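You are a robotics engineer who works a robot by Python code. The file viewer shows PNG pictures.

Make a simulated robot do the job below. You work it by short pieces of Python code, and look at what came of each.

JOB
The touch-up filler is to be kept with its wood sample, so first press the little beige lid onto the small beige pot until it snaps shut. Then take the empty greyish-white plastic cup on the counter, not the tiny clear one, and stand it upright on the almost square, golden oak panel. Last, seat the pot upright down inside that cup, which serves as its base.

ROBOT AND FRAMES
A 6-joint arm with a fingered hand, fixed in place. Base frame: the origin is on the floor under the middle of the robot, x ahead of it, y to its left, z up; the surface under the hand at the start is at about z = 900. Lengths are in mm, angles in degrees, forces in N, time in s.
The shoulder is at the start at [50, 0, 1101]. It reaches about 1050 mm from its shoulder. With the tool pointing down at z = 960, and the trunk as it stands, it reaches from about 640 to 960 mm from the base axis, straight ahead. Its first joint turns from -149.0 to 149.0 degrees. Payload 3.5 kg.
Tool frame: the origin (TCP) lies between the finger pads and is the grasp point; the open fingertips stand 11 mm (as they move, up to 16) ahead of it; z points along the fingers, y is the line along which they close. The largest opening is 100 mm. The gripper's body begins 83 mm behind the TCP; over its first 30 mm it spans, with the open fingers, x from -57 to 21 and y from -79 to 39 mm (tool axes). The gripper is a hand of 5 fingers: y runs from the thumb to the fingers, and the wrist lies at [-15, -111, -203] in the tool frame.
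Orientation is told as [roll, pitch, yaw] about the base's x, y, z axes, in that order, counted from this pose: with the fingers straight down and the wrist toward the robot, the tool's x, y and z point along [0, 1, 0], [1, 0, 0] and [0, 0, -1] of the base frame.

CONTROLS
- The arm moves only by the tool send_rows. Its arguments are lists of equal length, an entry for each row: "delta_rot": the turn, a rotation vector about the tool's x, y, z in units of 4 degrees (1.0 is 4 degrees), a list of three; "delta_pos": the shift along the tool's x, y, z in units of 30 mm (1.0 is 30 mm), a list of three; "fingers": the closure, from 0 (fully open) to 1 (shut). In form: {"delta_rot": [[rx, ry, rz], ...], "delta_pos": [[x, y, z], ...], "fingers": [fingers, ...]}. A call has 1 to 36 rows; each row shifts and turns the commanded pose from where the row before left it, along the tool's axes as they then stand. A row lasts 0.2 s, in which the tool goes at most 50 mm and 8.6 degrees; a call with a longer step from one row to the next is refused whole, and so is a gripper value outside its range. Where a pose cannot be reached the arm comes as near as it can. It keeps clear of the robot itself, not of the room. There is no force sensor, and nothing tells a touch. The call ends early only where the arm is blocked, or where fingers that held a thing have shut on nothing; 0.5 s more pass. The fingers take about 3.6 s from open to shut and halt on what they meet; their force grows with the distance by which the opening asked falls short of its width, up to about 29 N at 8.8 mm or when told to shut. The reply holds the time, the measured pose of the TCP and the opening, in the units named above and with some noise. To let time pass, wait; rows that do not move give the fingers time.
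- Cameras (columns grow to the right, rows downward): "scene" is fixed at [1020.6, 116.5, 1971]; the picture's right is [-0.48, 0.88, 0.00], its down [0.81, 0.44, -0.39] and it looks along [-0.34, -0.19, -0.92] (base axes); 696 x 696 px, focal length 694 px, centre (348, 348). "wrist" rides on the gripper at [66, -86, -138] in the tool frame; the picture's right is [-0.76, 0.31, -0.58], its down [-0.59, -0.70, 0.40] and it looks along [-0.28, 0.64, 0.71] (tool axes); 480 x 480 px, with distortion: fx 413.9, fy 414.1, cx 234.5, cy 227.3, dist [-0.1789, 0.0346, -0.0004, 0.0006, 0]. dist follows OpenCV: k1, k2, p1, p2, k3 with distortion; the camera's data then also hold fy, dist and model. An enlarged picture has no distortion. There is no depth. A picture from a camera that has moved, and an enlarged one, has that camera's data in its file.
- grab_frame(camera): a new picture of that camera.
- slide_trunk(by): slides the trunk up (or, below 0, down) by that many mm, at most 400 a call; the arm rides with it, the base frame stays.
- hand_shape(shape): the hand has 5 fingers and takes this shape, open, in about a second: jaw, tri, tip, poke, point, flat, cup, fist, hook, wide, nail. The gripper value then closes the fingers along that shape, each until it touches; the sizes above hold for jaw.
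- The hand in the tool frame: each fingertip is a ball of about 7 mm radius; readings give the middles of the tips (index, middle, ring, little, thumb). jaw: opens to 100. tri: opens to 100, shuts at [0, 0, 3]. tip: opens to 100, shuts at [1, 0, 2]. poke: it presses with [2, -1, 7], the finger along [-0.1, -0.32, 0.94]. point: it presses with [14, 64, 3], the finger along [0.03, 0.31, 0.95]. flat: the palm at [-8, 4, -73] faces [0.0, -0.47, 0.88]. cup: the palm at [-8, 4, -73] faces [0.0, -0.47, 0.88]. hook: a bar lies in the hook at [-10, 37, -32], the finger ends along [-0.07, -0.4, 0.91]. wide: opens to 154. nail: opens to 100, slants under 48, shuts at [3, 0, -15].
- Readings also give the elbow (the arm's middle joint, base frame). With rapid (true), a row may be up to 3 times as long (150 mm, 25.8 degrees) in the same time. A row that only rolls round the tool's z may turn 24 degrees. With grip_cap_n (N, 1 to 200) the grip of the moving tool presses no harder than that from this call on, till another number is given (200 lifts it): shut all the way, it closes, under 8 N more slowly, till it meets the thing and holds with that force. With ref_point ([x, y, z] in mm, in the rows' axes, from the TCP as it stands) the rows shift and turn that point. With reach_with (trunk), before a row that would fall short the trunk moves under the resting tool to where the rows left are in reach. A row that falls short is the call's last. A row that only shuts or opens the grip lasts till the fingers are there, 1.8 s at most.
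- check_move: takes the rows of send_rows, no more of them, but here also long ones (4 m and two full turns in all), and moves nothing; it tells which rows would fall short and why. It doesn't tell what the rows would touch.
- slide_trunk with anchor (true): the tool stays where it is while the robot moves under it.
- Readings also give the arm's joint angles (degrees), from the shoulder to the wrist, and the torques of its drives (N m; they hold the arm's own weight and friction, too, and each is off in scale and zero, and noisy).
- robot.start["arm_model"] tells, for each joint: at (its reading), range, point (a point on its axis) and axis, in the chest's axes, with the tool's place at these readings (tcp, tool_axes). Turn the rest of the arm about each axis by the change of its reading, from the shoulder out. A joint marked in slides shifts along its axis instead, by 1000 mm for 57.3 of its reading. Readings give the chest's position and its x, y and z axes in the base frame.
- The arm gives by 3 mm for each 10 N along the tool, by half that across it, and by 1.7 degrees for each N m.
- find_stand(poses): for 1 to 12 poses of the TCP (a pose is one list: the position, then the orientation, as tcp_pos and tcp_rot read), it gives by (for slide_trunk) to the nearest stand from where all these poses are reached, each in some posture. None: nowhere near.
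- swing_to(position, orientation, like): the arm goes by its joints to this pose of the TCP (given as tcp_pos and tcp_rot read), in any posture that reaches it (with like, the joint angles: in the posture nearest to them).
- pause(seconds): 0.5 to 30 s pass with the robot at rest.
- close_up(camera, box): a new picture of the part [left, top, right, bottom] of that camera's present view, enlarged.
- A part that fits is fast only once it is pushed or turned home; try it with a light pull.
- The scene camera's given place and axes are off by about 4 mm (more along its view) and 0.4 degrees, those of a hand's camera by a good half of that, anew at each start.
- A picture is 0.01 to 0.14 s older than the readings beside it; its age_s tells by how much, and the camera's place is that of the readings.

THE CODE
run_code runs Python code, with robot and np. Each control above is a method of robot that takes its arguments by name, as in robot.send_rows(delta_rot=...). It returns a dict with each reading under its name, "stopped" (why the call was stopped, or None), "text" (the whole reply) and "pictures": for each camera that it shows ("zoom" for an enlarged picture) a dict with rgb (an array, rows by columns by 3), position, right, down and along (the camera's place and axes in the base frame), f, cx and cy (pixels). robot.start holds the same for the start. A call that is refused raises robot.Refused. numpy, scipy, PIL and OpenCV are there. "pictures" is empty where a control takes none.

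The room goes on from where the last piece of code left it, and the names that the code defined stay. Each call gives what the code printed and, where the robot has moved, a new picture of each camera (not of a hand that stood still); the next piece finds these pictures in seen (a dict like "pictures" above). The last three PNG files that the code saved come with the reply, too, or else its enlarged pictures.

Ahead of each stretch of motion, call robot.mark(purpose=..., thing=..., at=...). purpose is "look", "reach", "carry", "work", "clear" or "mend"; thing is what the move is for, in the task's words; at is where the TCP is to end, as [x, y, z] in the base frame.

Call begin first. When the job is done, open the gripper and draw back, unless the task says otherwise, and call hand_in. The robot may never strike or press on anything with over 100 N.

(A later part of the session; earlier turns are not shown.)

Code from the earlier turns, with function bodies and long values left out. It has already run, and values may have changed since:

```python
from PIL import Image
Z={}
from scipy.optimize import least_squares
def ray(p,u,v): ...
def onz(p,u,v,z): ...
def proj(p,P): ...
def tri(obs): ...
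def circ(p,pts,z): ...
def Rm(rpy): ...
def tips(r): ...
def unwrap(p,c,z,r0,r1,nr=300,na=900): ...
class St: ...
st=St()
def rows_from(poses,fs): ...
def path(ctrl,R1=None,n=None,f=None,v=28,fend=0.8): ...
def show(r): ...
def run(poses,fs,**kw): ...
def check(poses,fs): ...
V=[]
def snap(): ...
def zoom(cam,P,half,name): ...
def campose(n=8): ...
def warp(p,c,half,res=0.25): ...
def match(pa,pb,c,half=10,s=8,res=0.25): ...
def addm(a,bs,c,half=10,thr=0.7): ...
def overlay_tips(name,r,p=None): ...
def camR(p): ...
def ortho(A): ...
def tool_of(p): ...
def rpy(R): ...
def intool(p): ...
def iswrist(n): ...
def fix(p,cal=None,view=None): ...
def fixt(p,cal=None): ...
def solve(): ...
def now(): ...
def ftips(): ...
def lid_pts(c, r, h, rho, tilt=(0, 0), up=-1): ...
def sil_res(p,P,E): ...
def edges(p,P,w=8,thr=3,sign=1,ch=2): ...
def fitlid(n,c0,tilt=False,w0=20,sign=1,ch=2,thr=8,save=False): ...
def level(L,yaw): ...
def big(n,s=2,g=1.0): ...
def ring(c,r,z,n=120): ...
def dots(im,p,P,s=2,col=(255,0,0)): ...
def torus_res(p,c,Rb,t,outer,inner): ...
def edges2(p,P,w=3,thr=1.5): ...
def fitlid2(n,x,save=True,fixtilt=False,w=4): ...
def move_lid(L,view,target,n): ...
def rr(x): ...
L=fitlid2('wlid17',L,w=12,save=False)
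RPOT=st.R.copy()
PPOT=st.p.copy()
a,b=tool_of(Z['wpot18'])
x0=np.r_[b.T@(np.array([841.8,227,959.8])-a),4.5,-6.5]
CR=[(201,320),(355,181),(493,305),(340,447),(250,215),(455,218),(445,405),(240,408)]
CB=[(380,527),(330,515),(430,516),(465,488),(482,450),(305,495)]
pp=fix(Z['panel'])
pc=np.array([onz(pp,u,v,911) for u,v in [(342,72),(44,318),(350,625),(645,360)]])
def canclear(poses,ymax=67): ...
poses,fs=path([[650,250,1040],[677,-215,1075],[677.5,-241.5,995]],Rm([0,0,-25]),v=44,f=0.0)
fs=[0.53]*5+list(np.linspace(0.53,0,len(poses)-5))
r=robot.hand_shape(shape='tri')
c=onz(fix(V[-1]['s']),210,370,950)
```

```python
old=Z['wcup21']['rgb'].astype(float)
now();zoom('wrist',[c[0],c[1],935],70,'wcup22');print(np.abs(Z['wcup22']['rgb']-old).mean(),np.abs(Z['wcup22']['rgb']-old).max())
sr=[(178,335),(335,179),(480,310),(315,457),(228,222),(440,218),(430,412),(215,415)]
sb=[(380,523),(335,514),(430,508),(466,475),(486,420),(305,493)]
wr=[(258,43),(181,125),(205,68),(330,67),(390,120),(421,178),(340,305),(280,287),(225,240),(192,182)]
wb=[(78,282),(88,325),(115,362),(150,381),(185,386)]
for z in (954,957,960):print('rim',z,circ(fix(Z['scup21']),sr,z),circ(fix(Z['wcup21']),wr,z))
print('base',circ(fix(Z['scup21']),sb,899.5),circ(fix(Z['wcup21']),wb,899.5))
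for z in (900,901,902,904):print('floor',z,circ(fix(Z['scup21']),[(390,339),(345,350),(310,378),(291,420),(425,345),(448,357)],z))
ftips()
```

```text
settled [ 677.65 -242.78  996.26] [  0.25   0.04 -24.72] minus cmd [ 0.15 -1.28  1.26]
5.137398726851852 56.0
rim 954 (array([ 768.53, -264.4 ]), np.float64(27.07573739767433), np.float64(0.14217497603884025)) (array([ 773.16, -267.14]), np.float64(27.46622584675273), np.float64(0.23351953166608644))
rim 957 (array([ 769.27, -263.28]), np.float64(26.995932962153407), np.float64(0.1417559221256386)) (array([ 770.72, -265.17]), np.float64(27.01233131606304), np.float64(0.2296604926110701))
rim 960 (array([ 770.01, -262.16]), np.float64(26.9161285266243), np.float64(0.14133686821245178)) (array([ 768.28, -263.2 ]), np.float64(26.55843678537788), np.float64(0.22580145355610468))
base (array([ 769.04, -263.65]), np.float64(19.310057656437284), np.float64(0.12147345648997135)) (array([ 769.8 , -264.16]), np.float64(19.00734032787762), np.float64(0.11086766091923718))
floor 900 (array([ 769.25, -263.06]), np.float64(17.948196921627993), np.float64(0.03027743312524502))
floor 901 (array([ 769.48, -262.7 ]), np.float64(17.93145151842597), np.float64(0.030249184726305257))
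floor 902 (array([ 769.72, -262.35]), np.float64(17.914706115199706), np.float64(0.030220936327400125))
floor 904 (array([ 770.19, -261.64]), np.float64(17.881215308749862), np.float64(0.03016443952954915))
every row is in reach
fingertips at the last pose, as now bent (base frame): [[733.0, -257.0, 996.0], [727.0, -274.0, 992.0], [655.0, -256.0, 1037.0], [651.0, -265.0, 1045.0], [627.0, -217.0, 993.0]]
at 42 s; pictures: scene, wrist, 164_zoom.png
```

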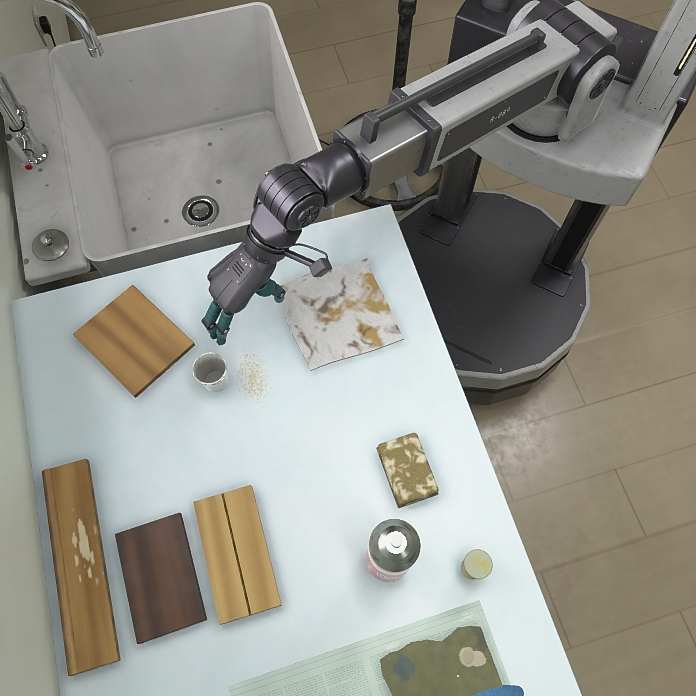

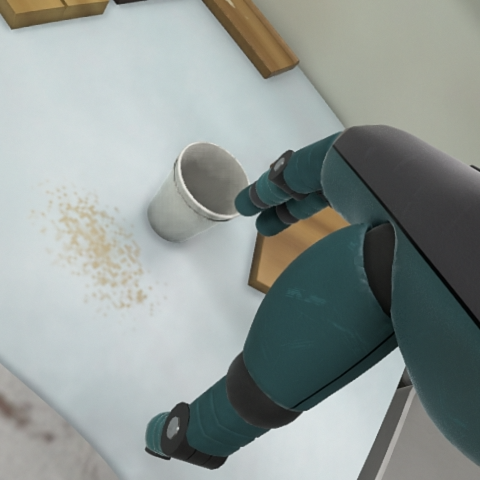

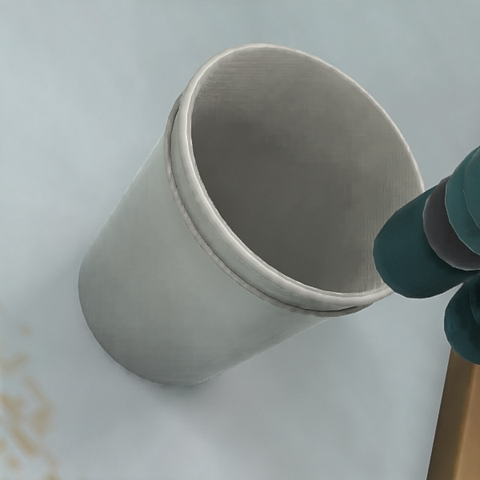

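```python
robot.mark(purpose='reach',thing='empty greyish-white plastic cup',at=[768.8,-263.6,952.5])
g=np.array([768.4,-262.5,951.6])
poses,fs=path([[750,-258,1008],[g[0],g[1],1005],[g[0],g[1],1000],[g[0],g[1],985],g],n=10,f=0.30,fend=0.7)
print(np.array([p for p,_ in poses]))
r=run(poses,fs)
now();zoom('wrist',[769.6,-264,945],110,'wcup23');
```

```text
[[ 681.2  -242.34  995.66]
 [ 691.24 -244.63  997.37]
 [ 706.08 -248.03  999.66]
 [ 724.16 -252.18 1001.92]
 [ 743.93 -256.75 1003.09]
 [ 762.88 -261.19  998.63]
 [ 768.14 -262.44  981.28]
 [ 768.39 -262.5   965.89]
 [ 768.4  -262.5   955.45]
 [ 768.4  -262.5   951.6 ]]
t 44.3 stop None tcp [771.3, -262.4, 952.5] [0.1, 0.1, -24.9] err [2.9 0.1 0.9] w 68.4
 tips [[8.8, 41.9, 2.4], [-10.0, 41.7, 4.1], [-23.4, -17.1, -40.7], [-33.1, -16.3, -47.7], [0.1, -43.2, 2.6]]
 q [20.5, 94.7, 0.0, 10.2, -3.1, -57.8, 5.3] tau [-0.36, 16.5, 0.39, 0.93, -0.08, 1.26, -0.03] chest [-1.5, -0.4, 1101.4]
settled [ 770.32 -263.38  952.  ] [  0.17   0.07 -25.01] minus cmd [ 1.92 -0.88  0.4 ]
at 44 s; pictures: scene, wrist, 170_zoom.png
```

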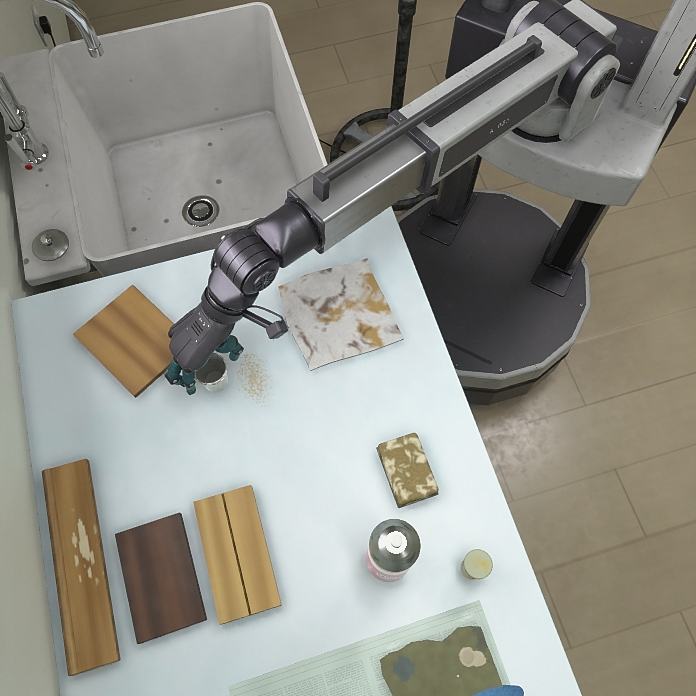

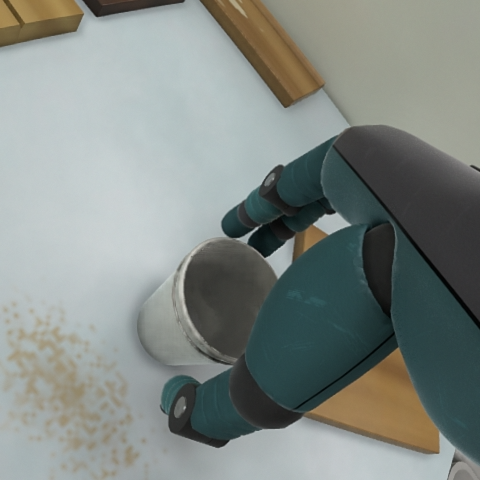

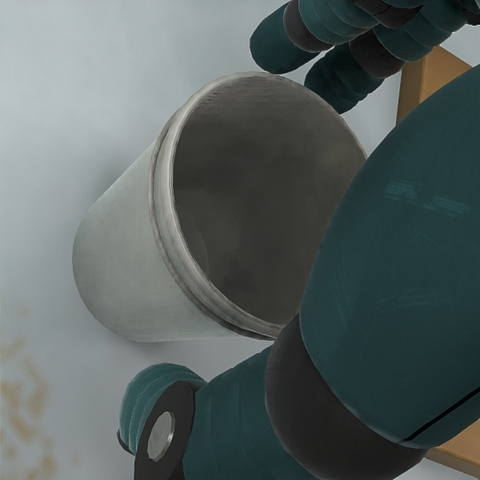

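```python
print(circ(fix(Z['wcup23']),[(72,258),(82,295),(105,325),(135,341),(78,228)],899.5))
q=st.p+st.R@np.array([-0.3,-1.0,0])
r=run([(q,st.R),(q,st.R)],[0.38,1.0],grip_cap_n=4)
now();zoom('wrist',[769.6,-264,945],110,'wcup24');zoom('scene',[769.6,-264,945],45,'scup24');
```

```text
(array([ 771.33, -265.98]), np.float64(20.03403705402339), np.float64(0.13466440724266457))
t 46.5 stop None tcp [769.6, -261.7, 952.1] [0.1, 0.1, -24.9] err [2.23 0.65 0.5 ] w 41.1
 tips [[8.9, 24.5, 4.1], [-9.6, 24.8, 3.8], [-23.0, -18.4, -45.3], [-32.2, -17.0, -53.1], [0.4, -31.1, 2.8]]
 q [20.5, 94.7, 0.0, 10.1, -3.0, -57.8, 5.2] tau [-0.45, 16.62, 0.39, 0.91, -0.09, 1.21, -0.01] chest [-1.5, -0.4, 1101.4]
settled [ 767.36 -262.75  951.86] [  0.1    0.08 -24.93] minus cmd [-0.01 -0.4   0.26]
at 46 s; pictures: scene, wrist, 175_zoom.png, 176_zoom.png
```

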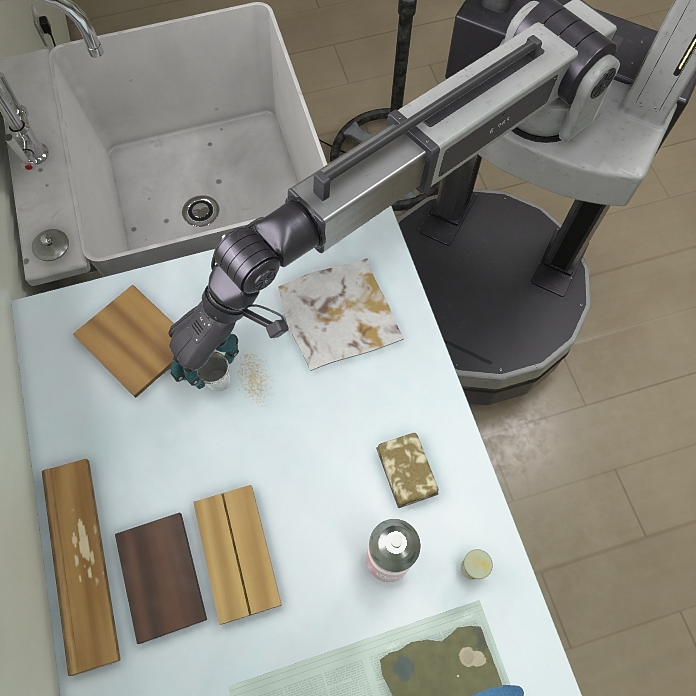

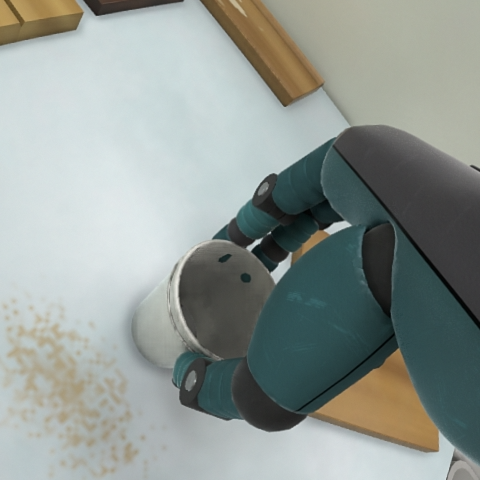

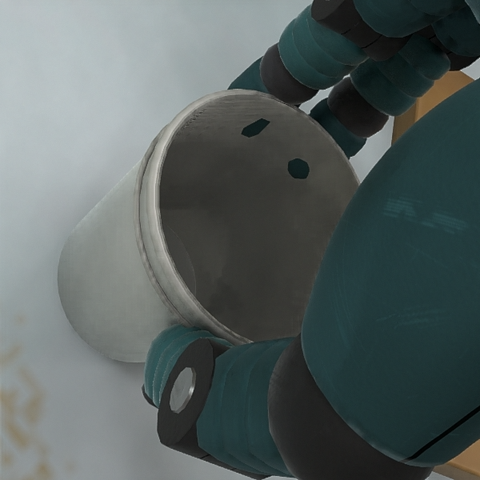

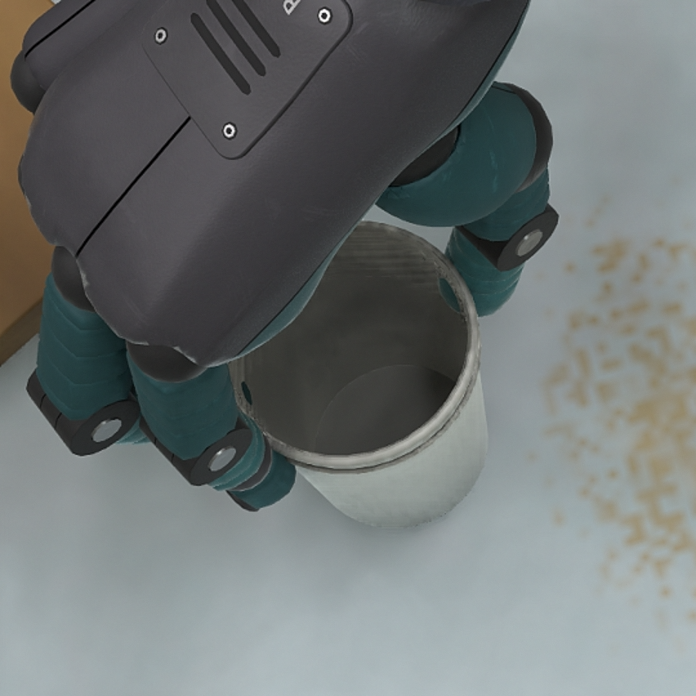

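```python
robot.mark(purpose='carry',thing='empty greyish-white plastic cup',at=[774,-421,964])
PCUP=st.p.copy()
r=run(*path([PCUP+[0,0,20],PCUP+[0,-8,34]],n=4),grip_cap_n=2)
now();zoom('wrist',[767,-270,978],110,'wcup25');zoom('scene',[767,-270,975],45,'scup25');
```

```text
t 47.6 stop None tcp [769.5, -270.6, 986.9] [0.1, 0.0, -25.0] err [ 2.13 -0.25  1.3 ] w 40.4
 tips [[7.5, 26.5, 4.5], [-9.0, 24.8, 2.4], [-23.7, -18.3, -47.1], [-32.4, -17.5, -55.7], [0.8, -32.4, 3.3]]
 q [21.3, 97.6, 0.0, 10.5, -2.4, -60.7, 4.2] tau [-0.47, 16.43, 0.31, 2.22, -0.03, 1.14, -0.04] chest [-1.6, -0.4, 1101.4]
settled [ 768.2  -271.61  985.93] [  0.08  -0.02 -24.85] minus cmd [ 0.83 -1.27  0.33]
at 48 s; pictures: scene, wrist, 181_zoom.png, 182_zoom.png
```

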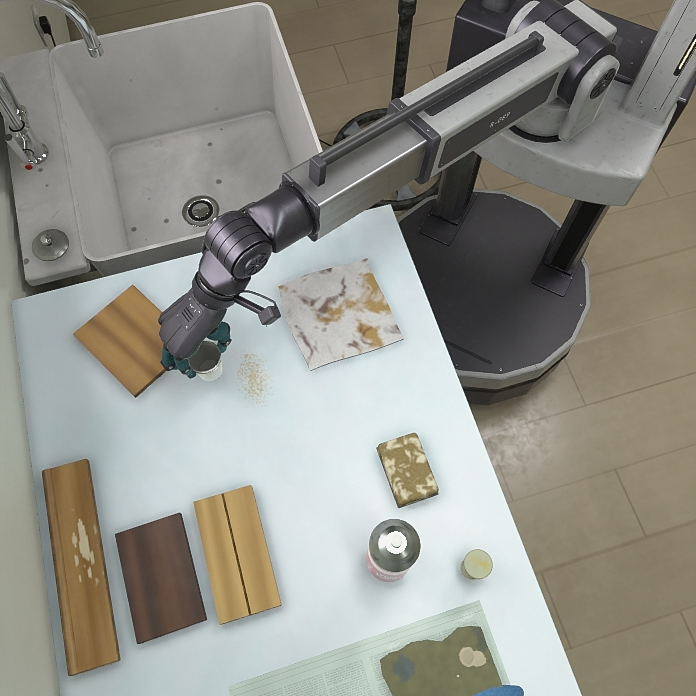

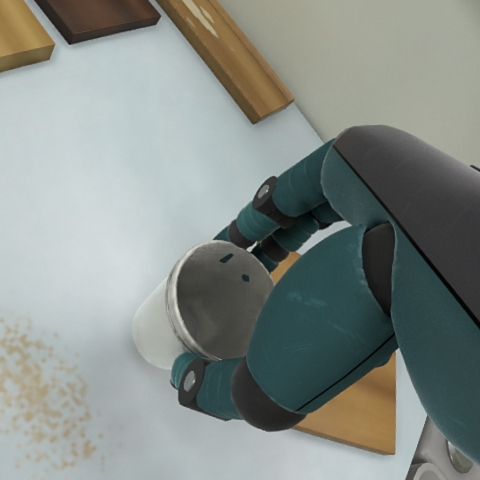

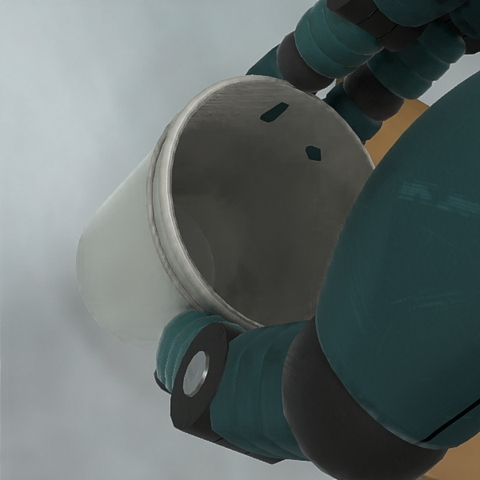

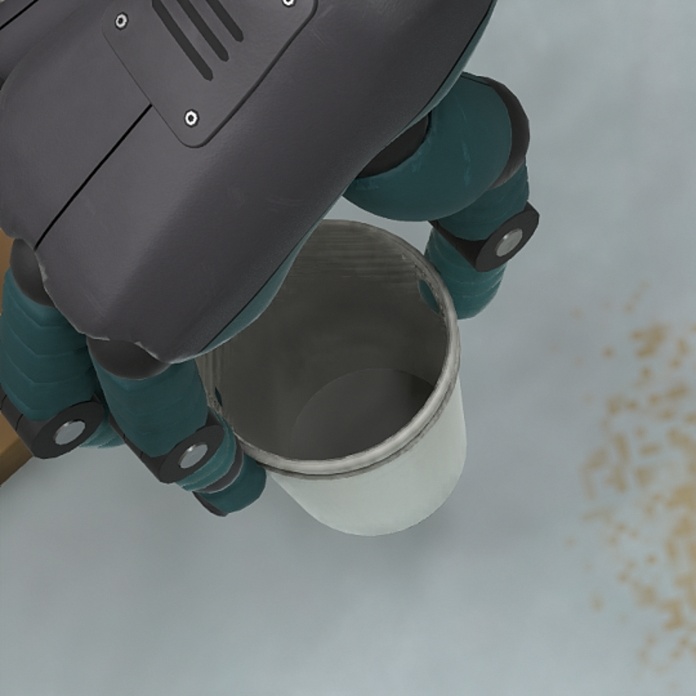

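```python
zoom('wrist',[692,-470,905],40,'wpan');zoom('scene',[855,-362,905],25,'span')
Image.fromarray(big('wpan')).save('a.png');Image.fromarray(Z['span']['rgb']).save('b.png')
for z in (990,993):print(circ(fix(Z['scup25']),[(340,219),(420,250),(460,340),(415,432),(310,474),(240,455)],z))
for z in (933,935):print(circ(fix(Z['scup25']),[(365,536),(320,524),(420,520),(455,480),(466,435)],z))
```

```text
(array([ 765.59, -269.83]), np.float64(27.305127246353376), np.float64(0.06194121940690458))
(array([ 766.36, -268.65]), np.float64(27.221695772116554), np.float64(0.06175195651845679))
(array([ 765.38, -270.38]), np.float64(19.41220851905123), np.float64(0.15213525131500114))
(array([ 765.87, -269.64]), np.float64(19.374835242459312), np.float64(0.1518423535325325))
at 48 s; pictures: a.png, b.png
```

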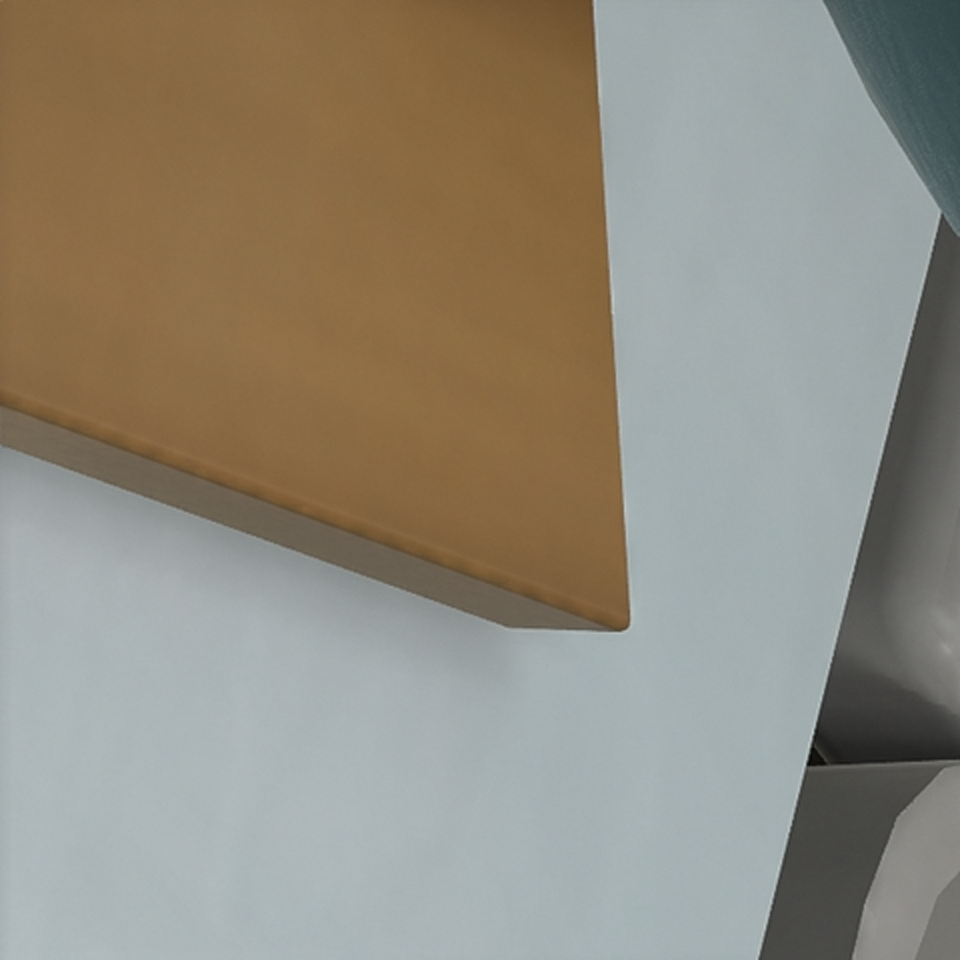

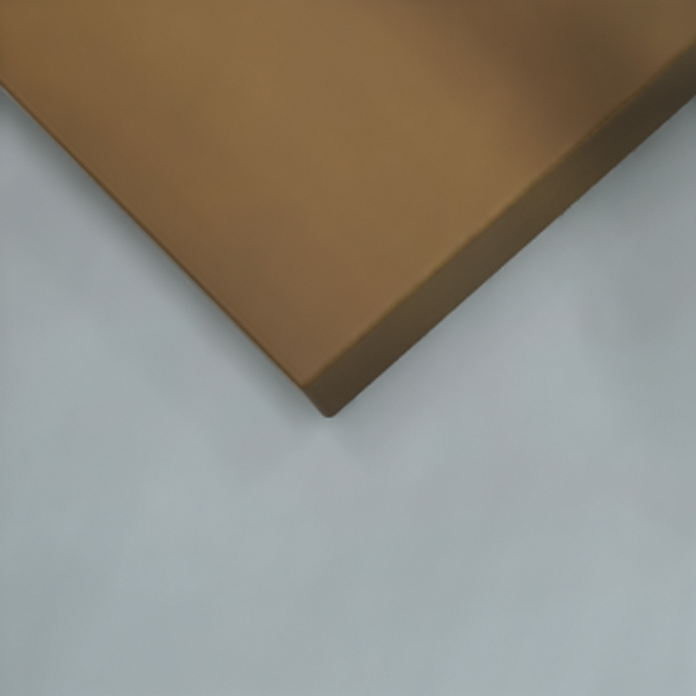

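```python
th=[]
for pp,lo,hi in ((fix(Z['wpan']),np.array([508,628])/2,np.array([632,631])/2),(fix(Z['span']),(330,419),(302,380))):
    B=onz(pp,*lo,899.3);zs=np.arange(900,925,.1);e=[np.linalg.norm(proj(pp,np.r_[B[:2],z])[0]-hi) for z in zs];th.append(zs[np.argmin(e)]-899.3);print('panel',B,th[-1],min(e))
TH=float(np.mean(th));assert 10.5<TH<14
g=np.array([774.5,-423.2,PCUP[2]+TH+0.2])
poses,fs=path([[772,-370,1000],[g[0],g[1],1000],[g[0],g[1],985],g],n=11)
r=run(poses,fs)
now();zoom('wrist',[772.6,-422.6,955],110,'wcup26');zoom('scene',[772.6,-422.6,950],45,'scup26');
```

```text
panel [ 689.33 -484.06  899.3 ] 11.400000000002478 1.0474515240152034
panel [ 856.15 -363.11  899.3 ] 12.90000000000282 4.100300810459261
t 50.9 stop None tcp [778.1, -421.1, 964.1] [0.2, 0.0, -24.9] err [3.6  2.1  0.15] w 39.4
 tips [[7.7, 24.8, 4.4], [-9.1, 24.4, 4.2], [-24.2, -18.2, -46.0], [-33.1, -16.5, -54.8], [0.3, -34.1, 2.8]]
 q [32.1, 95.2, 0.0, 14.6, 5.1, -58.5, -8.3] tau [-0.56, 18.43, 0.31, 1.32, 0.02, 1.22, 0.03] chest [-1.5, -0.7, 1101.4]
settled [ 775.54 -423.08  965.07] [  0.08   0.15 -24.9 ] minus cmd [1.04 0.12 1.12]
at 51 s; pictures: scene, wrist, 189_zoom.png, 190_zoom.png
```

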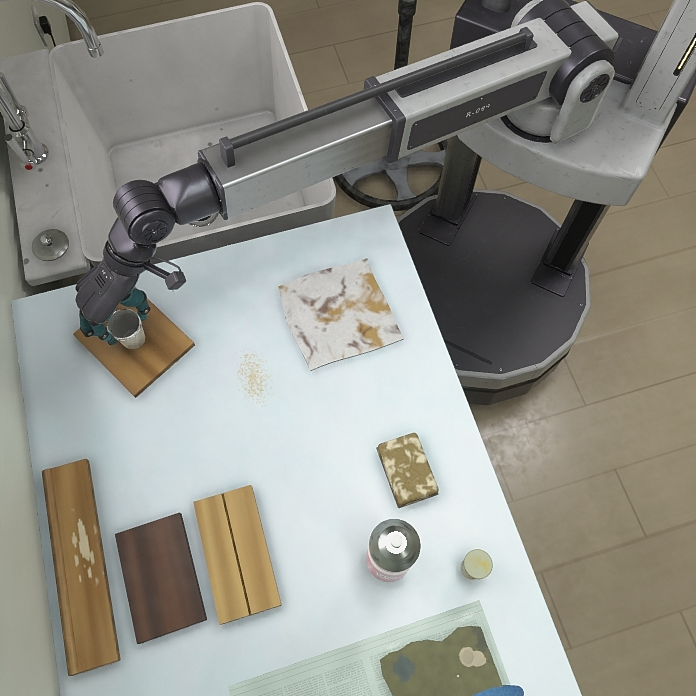

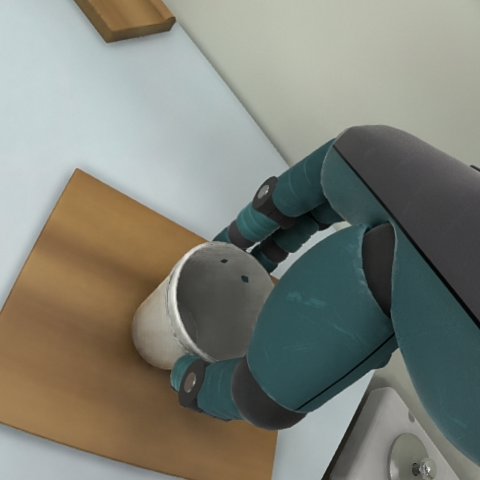

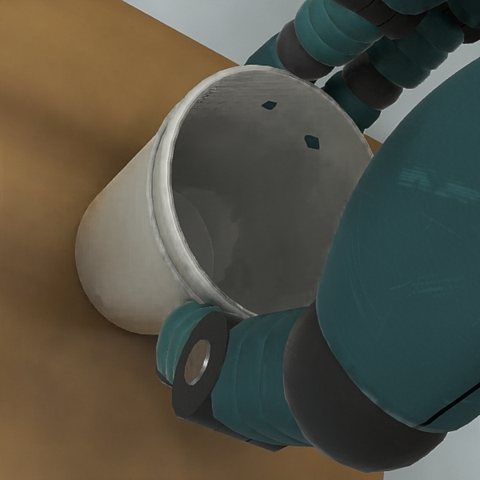

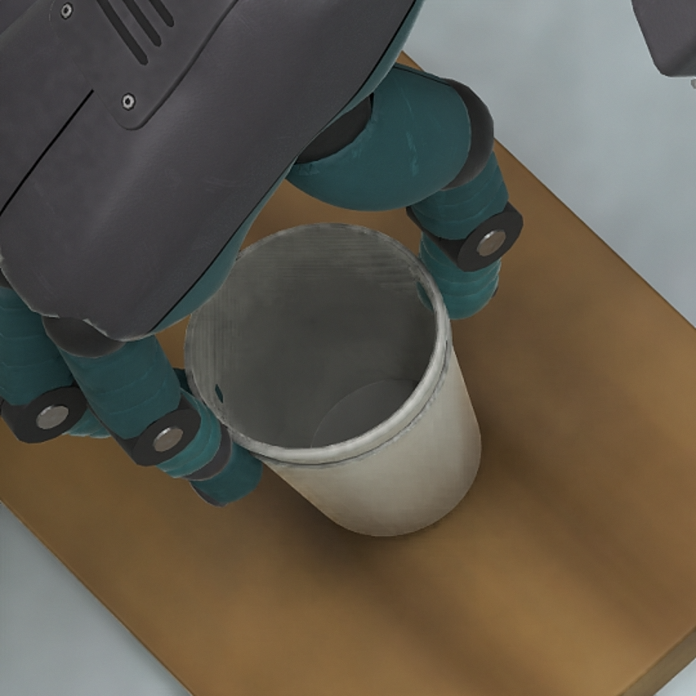

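```python
q=st.p+[0,0,-0.9]
r=run([(q,st.R)],[1.0])
robot.mark(purpose='clear',thing='empty greyish-white plastic cup',at=[768,-395,1055])
q2=q+st.R@np.array([0,-3,0])
r=run([(q,st.R)],[0.26],grip_cap_n=10)
poses,fs=path([q2+[0,0,25],q2+[0,0,80],[765,-392,1056]],n=7)
r=run(poses,fs)
now();zoom('wrist',[772.6,-422.6,945],80,'wcup27');zoom('scene',[772.6,-422.6,945],40,'scup27');zoom('scene',[841,229,945],30,'spot27');
```

```text
t 51.4 stop None tcp [776.3, -420.4, 963.4] [0.2, 0.0, -24.9] err [1.8  2.8  0.35] w 39.4
 tips [[7.7, 24.8, 4.4], [-9.1, 24.4, 4.2], [-24.2, -18.2, -46.0], [-33.1, -16.5, -54.8], [0.3, -34.1, 2.8]]
 q [32.1, 95.1, 0.0, 14.6, 5.1, -58.4, -8.3] tau [-0.2, 18.21, 0.31, 1.56, 0.04, 0.99, -0.03] chest [-1.6, -0.7, 1101.4]
t 53.1 stop None tcp [776.3, -420.5, 963.2] [0.2, 0.0, -24.9] err [1.8  2.7  0.15] w 75.1
 tips [[10.0, 43.8, 2.3], [-8.7, 44.0, 4.0], [-23.3, -16.6, -41.1], [-33.1, -15.8, -49.2], [-0.1, -45.4, 2.9]]
 q [32.1, 95.1, 0.0, 14.6, 5.1, -58.4, -8.3] tau [-0.61, 18.66, 0.29, 1.29, 0.08, 1.18, -0.01] chest [-1.5, -0.8, 1101.4]
t 55.0 stop None tcp [768.3, -391.4, 1054.8] [0.2, 0.0, -24.9] err [ 3.3  0.6 -1.2] w 75.0
 tips [[10.0, 43.8, 2.3], [-8.7, 44.0, 4.0], [-23.3, -16.6, -41.1], [-33.1, -15.8, -49.2], [-0.1, -45.4, 2.9]]
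 q [30.4, 102.6, 0.0, 14.1, 3.6, -65.8, -5.8] tau [-0.17, 17.88, 0.35, 5.09, 0.11, 1.27, -0.06] chest [-1.5, -0.7, 1101.4]
settled [ 766.76 -392.71 1055.74] [  0.11   0.09 -25.05] minus cmd [ 1.76 -0.71 -0.26]
at 55 s; pictures: scene, wrist, 197_zoom.png, 198_zoom.png, 199_zoom.png
```

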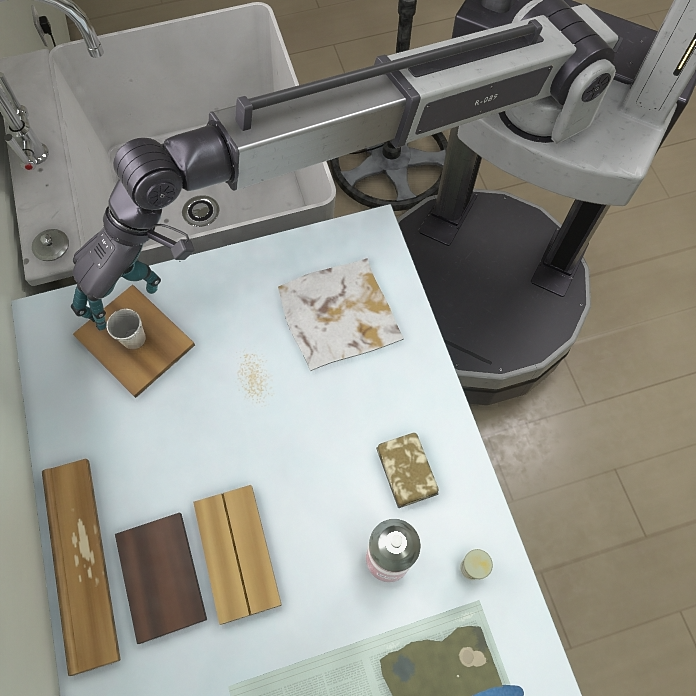

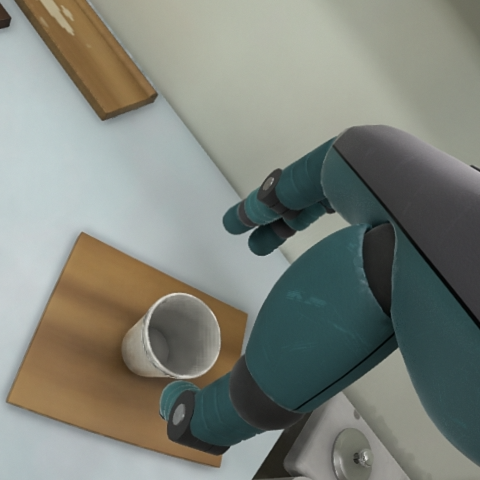

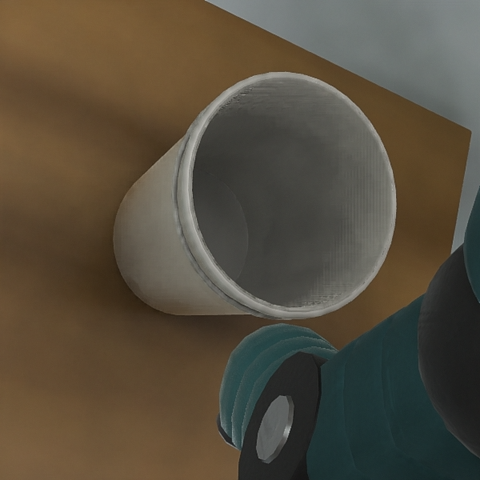

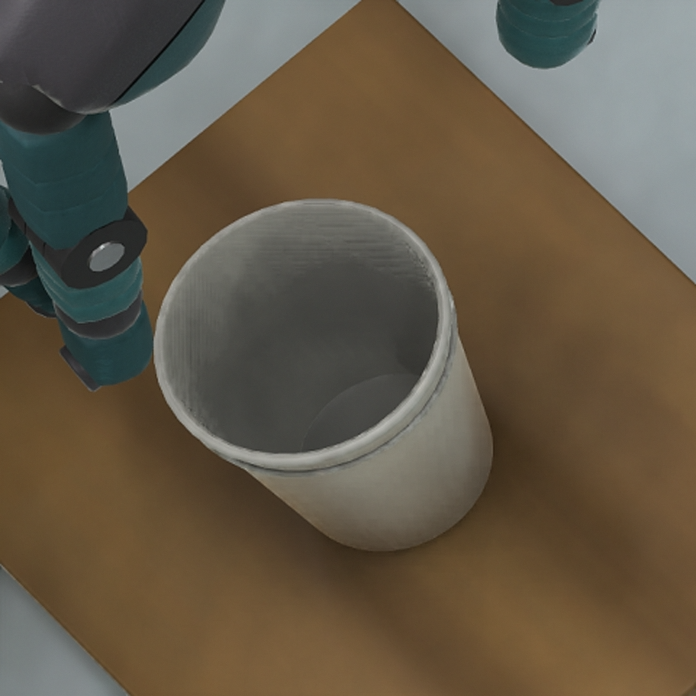

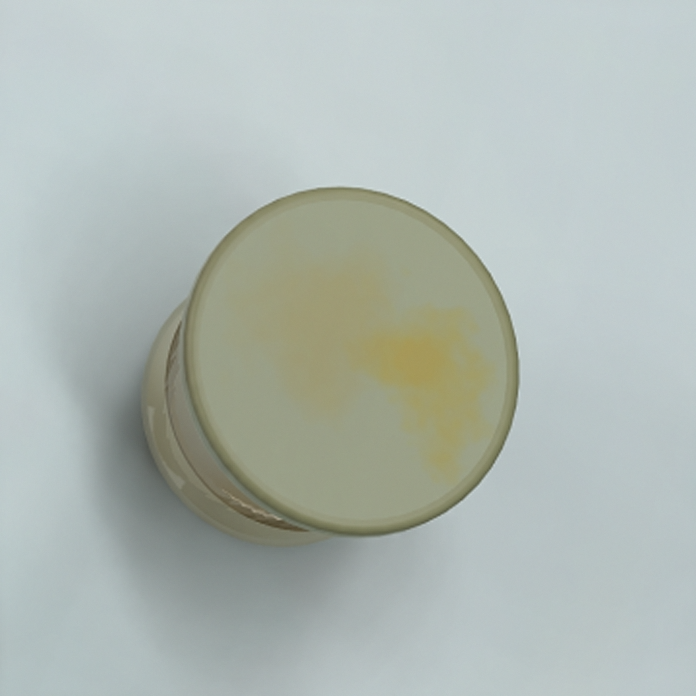

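```python
sr=[(153,355),(315,198),(454,305),(290,470),(205,243),(410,230),(405,420),(190,432)]
sb=[(385,551),(340,541),(440,535),(477,498),(493,448),(315,524)]
wr=[(278,71),(181,185),(215,100),(350,98),(397,205),(370,283),(295,319),(230,292),(193,240)]
wb=[(113,238),(122,275),(145,303),(175,315),(119,208)]
for z in (968,970,972):print('rim',z,circ(fix(Z['scup27']),sr,z),circ(fix(Z['wcup27']),wr,z))
print('base',circ(fix(Z['scup27']),sb,911.5),circ(fix(Z['wcup27']),wb,911.5))
p=fix(Z['spot27']);x=np.array([841.5,230.])
for w in (20,6):
    E=edges(p,lid_pts(np.r_[x,959.7],20.19,4.87,1.2,up=1),w=w,thr=4)
    s=least_squares(lambda x:sil_res(p,lid_pts(np.r_[x,959.7],20.19,4.87,1.2,up=1),E),x,loss='soft_l1',f_scale=0.5);x=s.x
print('lid scene',x,'cmd frame',PPOT+RPOT@L[:3])
R2=Rm([0,0,25]);lidc=np.r_[x+[-1.5,-1.7],959.0]
g=lidc-R2@np.array([0,0.3,2.6]);print(g)
poses,fs=path([[715,-200,1075],[560,290,1045],[800,262,1025],[g[0],g[1],1030],[g[0],g[1],1005],g],R2,v=46,f=0.42)
print(canclear(poses,55));print(np.array([p for p,_ in poses])[-8:]);check(poses,fs)
```

```text
rim 968 (array([ 772.87, -421.12]), np.float64(27.352618607342837), np.float64(0.22903983520719912)) (array([ 773.53, -421.88]), np.float64(27.241994004536654), np.float64(0.09536282684215285))
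rim 970 (array([ 773.36, -420.05]), np.float64(27.29812199897332), np.float64(0.22858350251093718)) (array([ 773.01, -420.79]), np.float64(27.0019141272512), np.float64(0.0945224076070261))
rim 972 (array([ 773.85, -418.98]), np.float64(27.243625390634346), np.float64(0.22812716981467845)) (array([ 772.5 , -419.69]), np.float64(26.76183424998338), np.float64(0.093681988371871))
base (array([ 773.06, -420.27]), np.float64(18.89566812827261), np.float64(0.11210483666003568)) (array([ 772.81, -420.88]), np.float64(19.276961176154018), np.float64(0.04291147262781038))
lid scene [840.41 228.72] cmd frame [840.36 229.18 958.91]
[838.63 226.9  961.6 ]
[450, 443, 431, 416, 395, 368, 337, 301, 264, 227, 191, 157, 129, 109, 99, 82, 61, 49, 46, 47, 40, 31, 29, 29, 29]
[[ 745.36  199.61 1033.89]
 [ 771.92  221.15 1027.76]
 [ 800.14  231.24 1020.04]
 [ 824.16  231.52 1008.7 ]
 [ 836.34  228.14  991.42]
 [ 838.48  227.01  975.34]
 [ 838.63  226.9   965.13]
 [ 838.63  226.9   961.6 ]]
every row is in reach
fingertips at the last pose, as now bent (base frame): [[877.0, 254.0, 959.0], [885.0, 238.0, 958.0], [836.0, 199.0, 1003.0], [840.0, 190.0, 1011.0], [800.0, 208.0, 959.0]]
at 55 s; pictures: scene, wrist
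```

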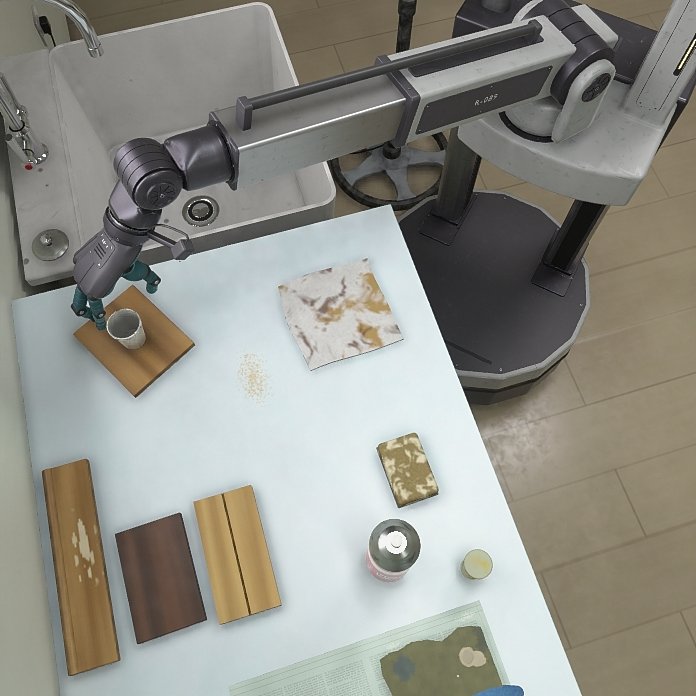

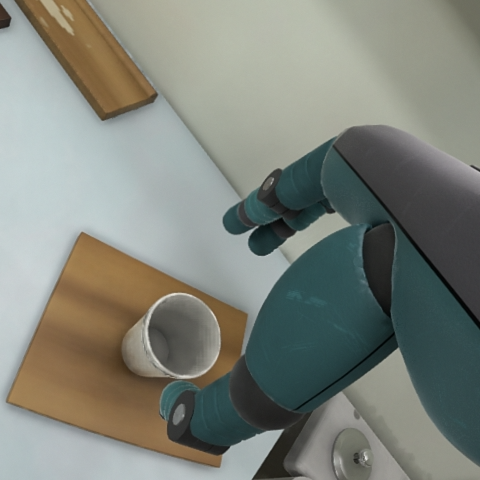

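```python
robot.mark(purpose='reach',thing='small beige pot',at=[840,227.5,962])
poses,fs=path([[715,-200,1075],[560,290,1045],[800,262,1025],[g[0],g[1],1030],[g[0],g[1],1010],g+[0,0,17]],R2,v=46,f=0.48)
r=run(poses,fs)
now();zoom('wrist',[840,227.5,952],80,'wlid30')
L=fitlid2('wlid30',[0,0.3,19.6,0,0],w=15,fixtilt=True,save=False);L=fitlid2('wlid30',L)
```

```text
t 60.8 stop None tcp [840.0, 226.9, 979.6] [-0.1, -0.1, 25.1] err [1.37 0.   1.  ] w 53.1
 tips [[8.6, 33.5, 4.1], [-8.8, 34.0, 4.8], [-22.9, -16.1, -41.1], [-33.2, -15.7, -47.9], [-1.0, -33.8, 3.2]]
 q [-13.5, 96.6, 0.0, 13.8, 7.9, -60.3, -13.3] tau [-0.38, 18.4, 0.43, 1.75, 0.16, 1.11, -0.04] chest [-1.2, 0.4, 1100.9]
settled [839.01 225.73 980.29] [-0.21 -0.04 25.08] minus cmd [ 0.38 -1.16  1.69]
wlid30 lid [-0.65  1.44 20.87  0.    0.  ] 170 0.25 base [840.64 225.69 959.43] tilt base [-0.12  0.17]
wlid30 lid [-0.55  1.29 20.56  0.24  0.27] 167 0.01 base [840.46 225.72 959.74] tilt base [0.21 0.03]
at 61 s; pictures: scene, wrist, fit_wlid30.png
```

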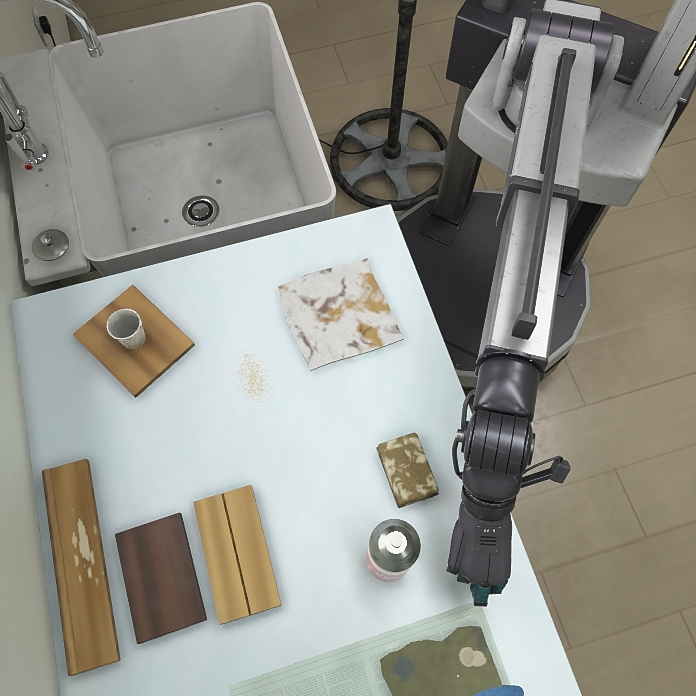

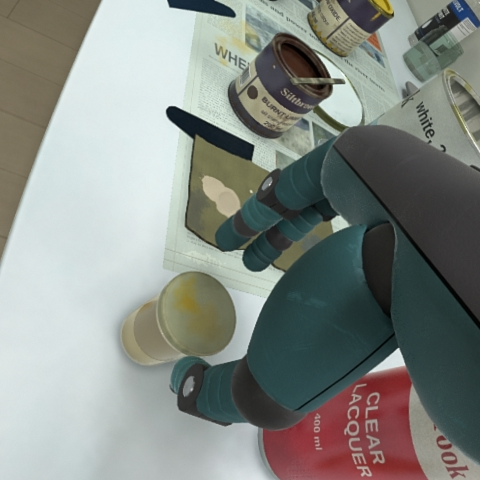

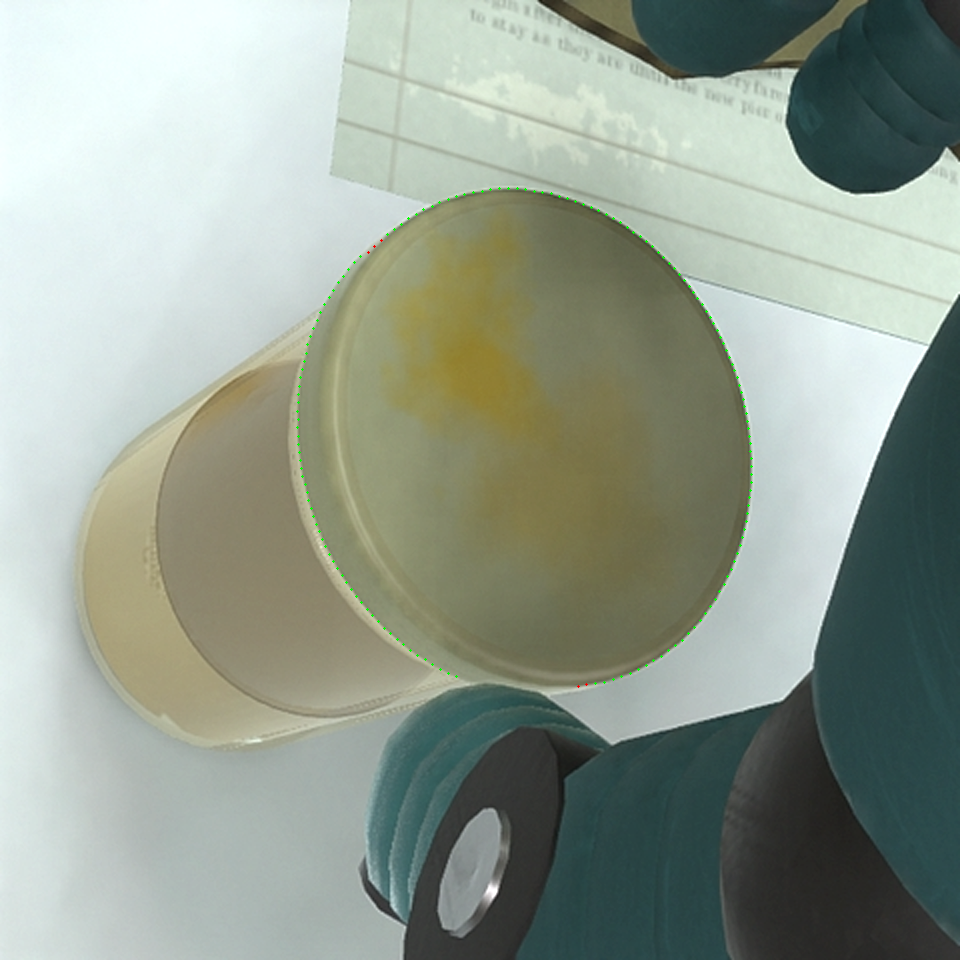

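```python
q=st.p+st.R@(L[:3]-[0,-1.0,2.0])
poses,fs=path([q],n=4)
r=run(poses+[(q,st.R)],fs+[1.0],grip_cap_n=6)
now();zoom('wrist',[840,227.5,952],85,'wlid31')
L=fitlid('wlid31',[0,-1,2.0],w0=25);L=fitlid2('wlid31',np.r_[L,0,0],w=8)
```

```text
t 63.5 stop None tcp [841.3, 227.4, 960.2] [-0.1, -0.1, 25.1] err [0.35 0.03 0.16] w 33.3
 tips [[9.6, 21.9, 3.7], [-9.5, 21.7, 4.1], [-23.3, -17.8, -44.9], [-31.8, -17.7, -53.1], [1.1, -28.2, 2.4]]
 q [-13.4, 95.1, 0.0, 13.8, 8.1, -58.8, -13.6] tau [-0.4, 18.44, 0.37, 1.18, 0.12, 1.19, 0.0] chest [-1.2, 0.5, 1100.9]
settled [841.86 226.99 962.71] [-0.13 -0.04 25.13] minus cmd [ 0.92 -0.37  2.67]
wlid31 lid top in tool [ 0.53 -1.58  1.97] 67 0.23 base [840.21 226.8  960.74]
wlid31 lid [ 0.64 -1.74  1.68  0.39  0.03] 99 0.04 base [840.02 226.83 961.03] tilt base [0.28 0.24]
at 64 s; pictures: scene, wrist, fit_wlid31.png
```

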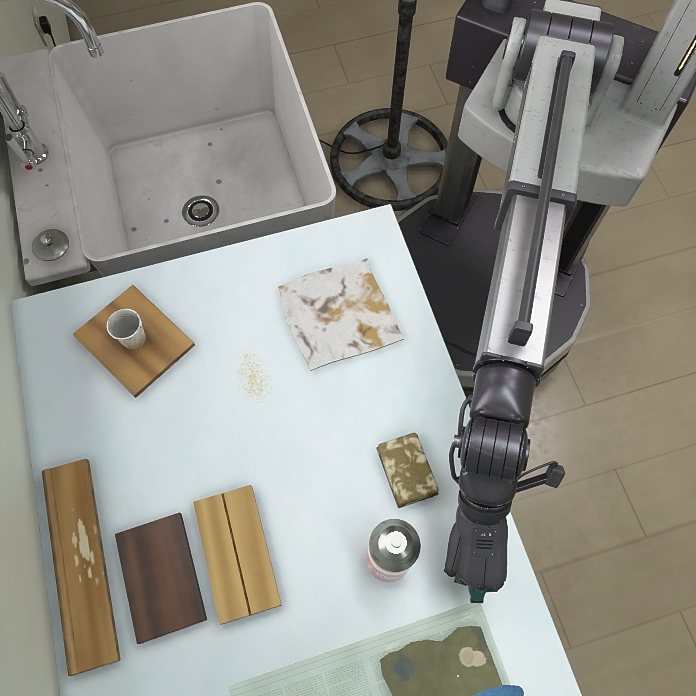

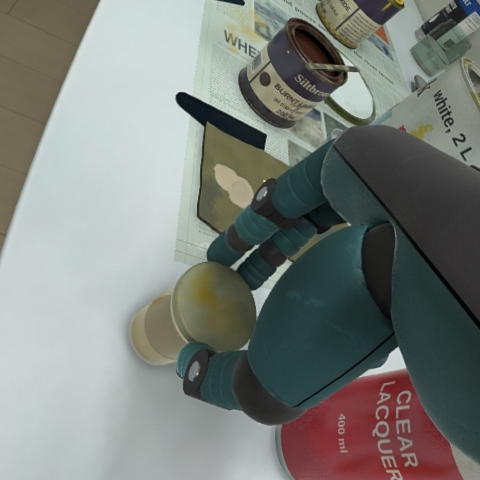

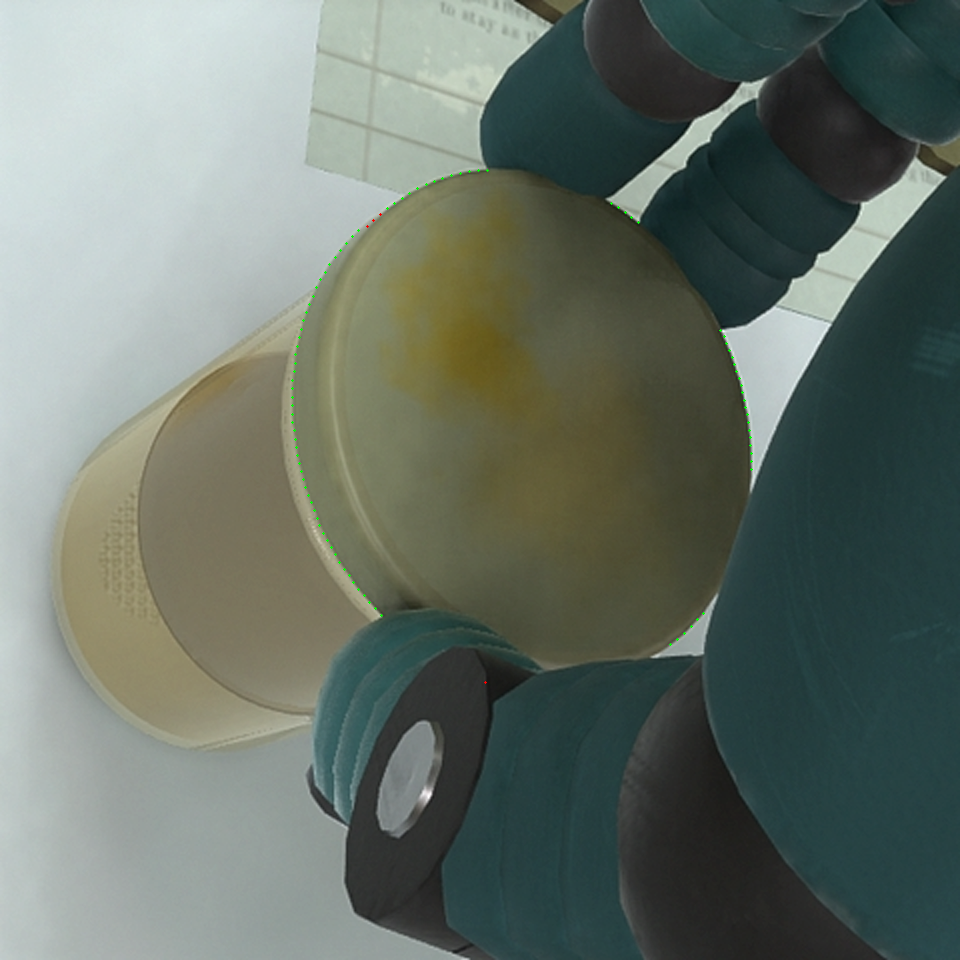

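```python
robot.mark(purpose='carry',thing='small beige pot',at=[775,-421,982])
r=run(*path([st.p+[0,0,12],st.p+[-3,0,18]],n=3))
now();zoom('wrist',[837,227.5,970],85,'wlid32')
L=fitlid2('wlid32',L,w=14)
R3=Rm([0,0,-25]);CUP=np.array([773.2,-420.5])
g=np.r_[CUP+[-1.3,0.3],971+60.5+14]-R3@L[:3]
poses,fs=path([[740,262,1030],[560,250,1050],[735,-290,1060],g],R3,v=38)
print(len(poses),canclear(poses,50));print(np.array([p for p,_ in poses]));check(poses,fs)
```

```text
t 64.6 stop None tcp [841.1, 228.1, 980.3] [-0.1, -0.1, 25.1] err [3.15 0.73 2.26] w 33.4
 tips [[9.6, 21.9, 3.7], [-9.5, 21.7, 4.1], [-23.6, -19.8, -54.4], [-30.6, -16.9, -63.8], [1.1, -28.2, 2.4]]
 q [-13.5, 96.5, 0.0, 13.7, 7.9, -60.2, -13.3] tau [-0.39, 18.01, 0.36, 2.33, 0.16, 1.18, -0.02] chest [-1.2, 0.5, 1100.9]
settled [839.25 227.14 979.28] [-0.22 -0.08 25.13] minus cmd [ 1.3  -0.23  1.23]
wlid32 lid [ 0.67 -1.9   1.69  0.23 -0.33] 95 0.04 base [837.24 226.94 977.59] tilt base [-0.1   0.56]
32 [31, 35, 42, 49, 56, 62, 69, 76, 84, 93, 105, 118, 126, 132, 146, 165, 188, 214, 242, 272, 301, 331, 359, 385, 407, 425, 441, 453, 464, 472, 476, 478]
[[ 836.04  228.03  979.05]
 [ 830.4   229.86  981.89]
 [ 821.1   232.46  986.28]
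 [ 808.17  235.15  991.9 ]
 [ 791.7   236.84  998.46]
 [ 772.07  235.87 1005.71]
 [ 750.31  229.9  1013.3 ]
 [ 728.75  216.66 1020.68]
 [ 710.3   195.72 1027.21]
 [ 696.51  168.8  1032.58]
 [ 687.25  137.98 1036.89]
 [ 681.75  104.69 1040.36]
 [ 679.27   69.8  1043.18]
 [ 679.23   33.92 1045.46]
 [ 681.16   -2.51 1047.32]
 [ 684.68  -39.13 1048.82]
 [ 689.47  -75.62 1050.01]
 [ 695.28 -111.68 1050.92]
 [ 701.86 -147.02 1051.59]
 [ 709.   -181.38 1052.03]
 [ 716.48 -214.49 1052.27]
 [ 724.13 -246.08 1052.32]
 [ 731.77 -275.89 1052.19]
 [ 739.21 -303.67 1051.89]
 [ 746.28 -329.15 1051.45]
 [ 752.84 -352.09 1050.88]
 [ 758.71 -372.22 1050.19]
 [ 763.76 -389.28 1049.43]
 [ 767.85 -403.02 1048.65]
 [ 770.86 -413.17 1047.93]
 [ 772.71 -419.46 1047.39]
 [ 773.34 -421.61 1047.19]]
every row is in reach
fingertips at the last pose, as now bent (base frame): [[799.0, -422.0, 1044.0], [792.0, -439.0, 1044.0], [748.0, -434.0, 1102.0], [747.0, -442.0, 1111.0], [750.0, -410.0, 1045.0]]
at 65 s; pictures: scene, wrist, fit_wlid32.png
```

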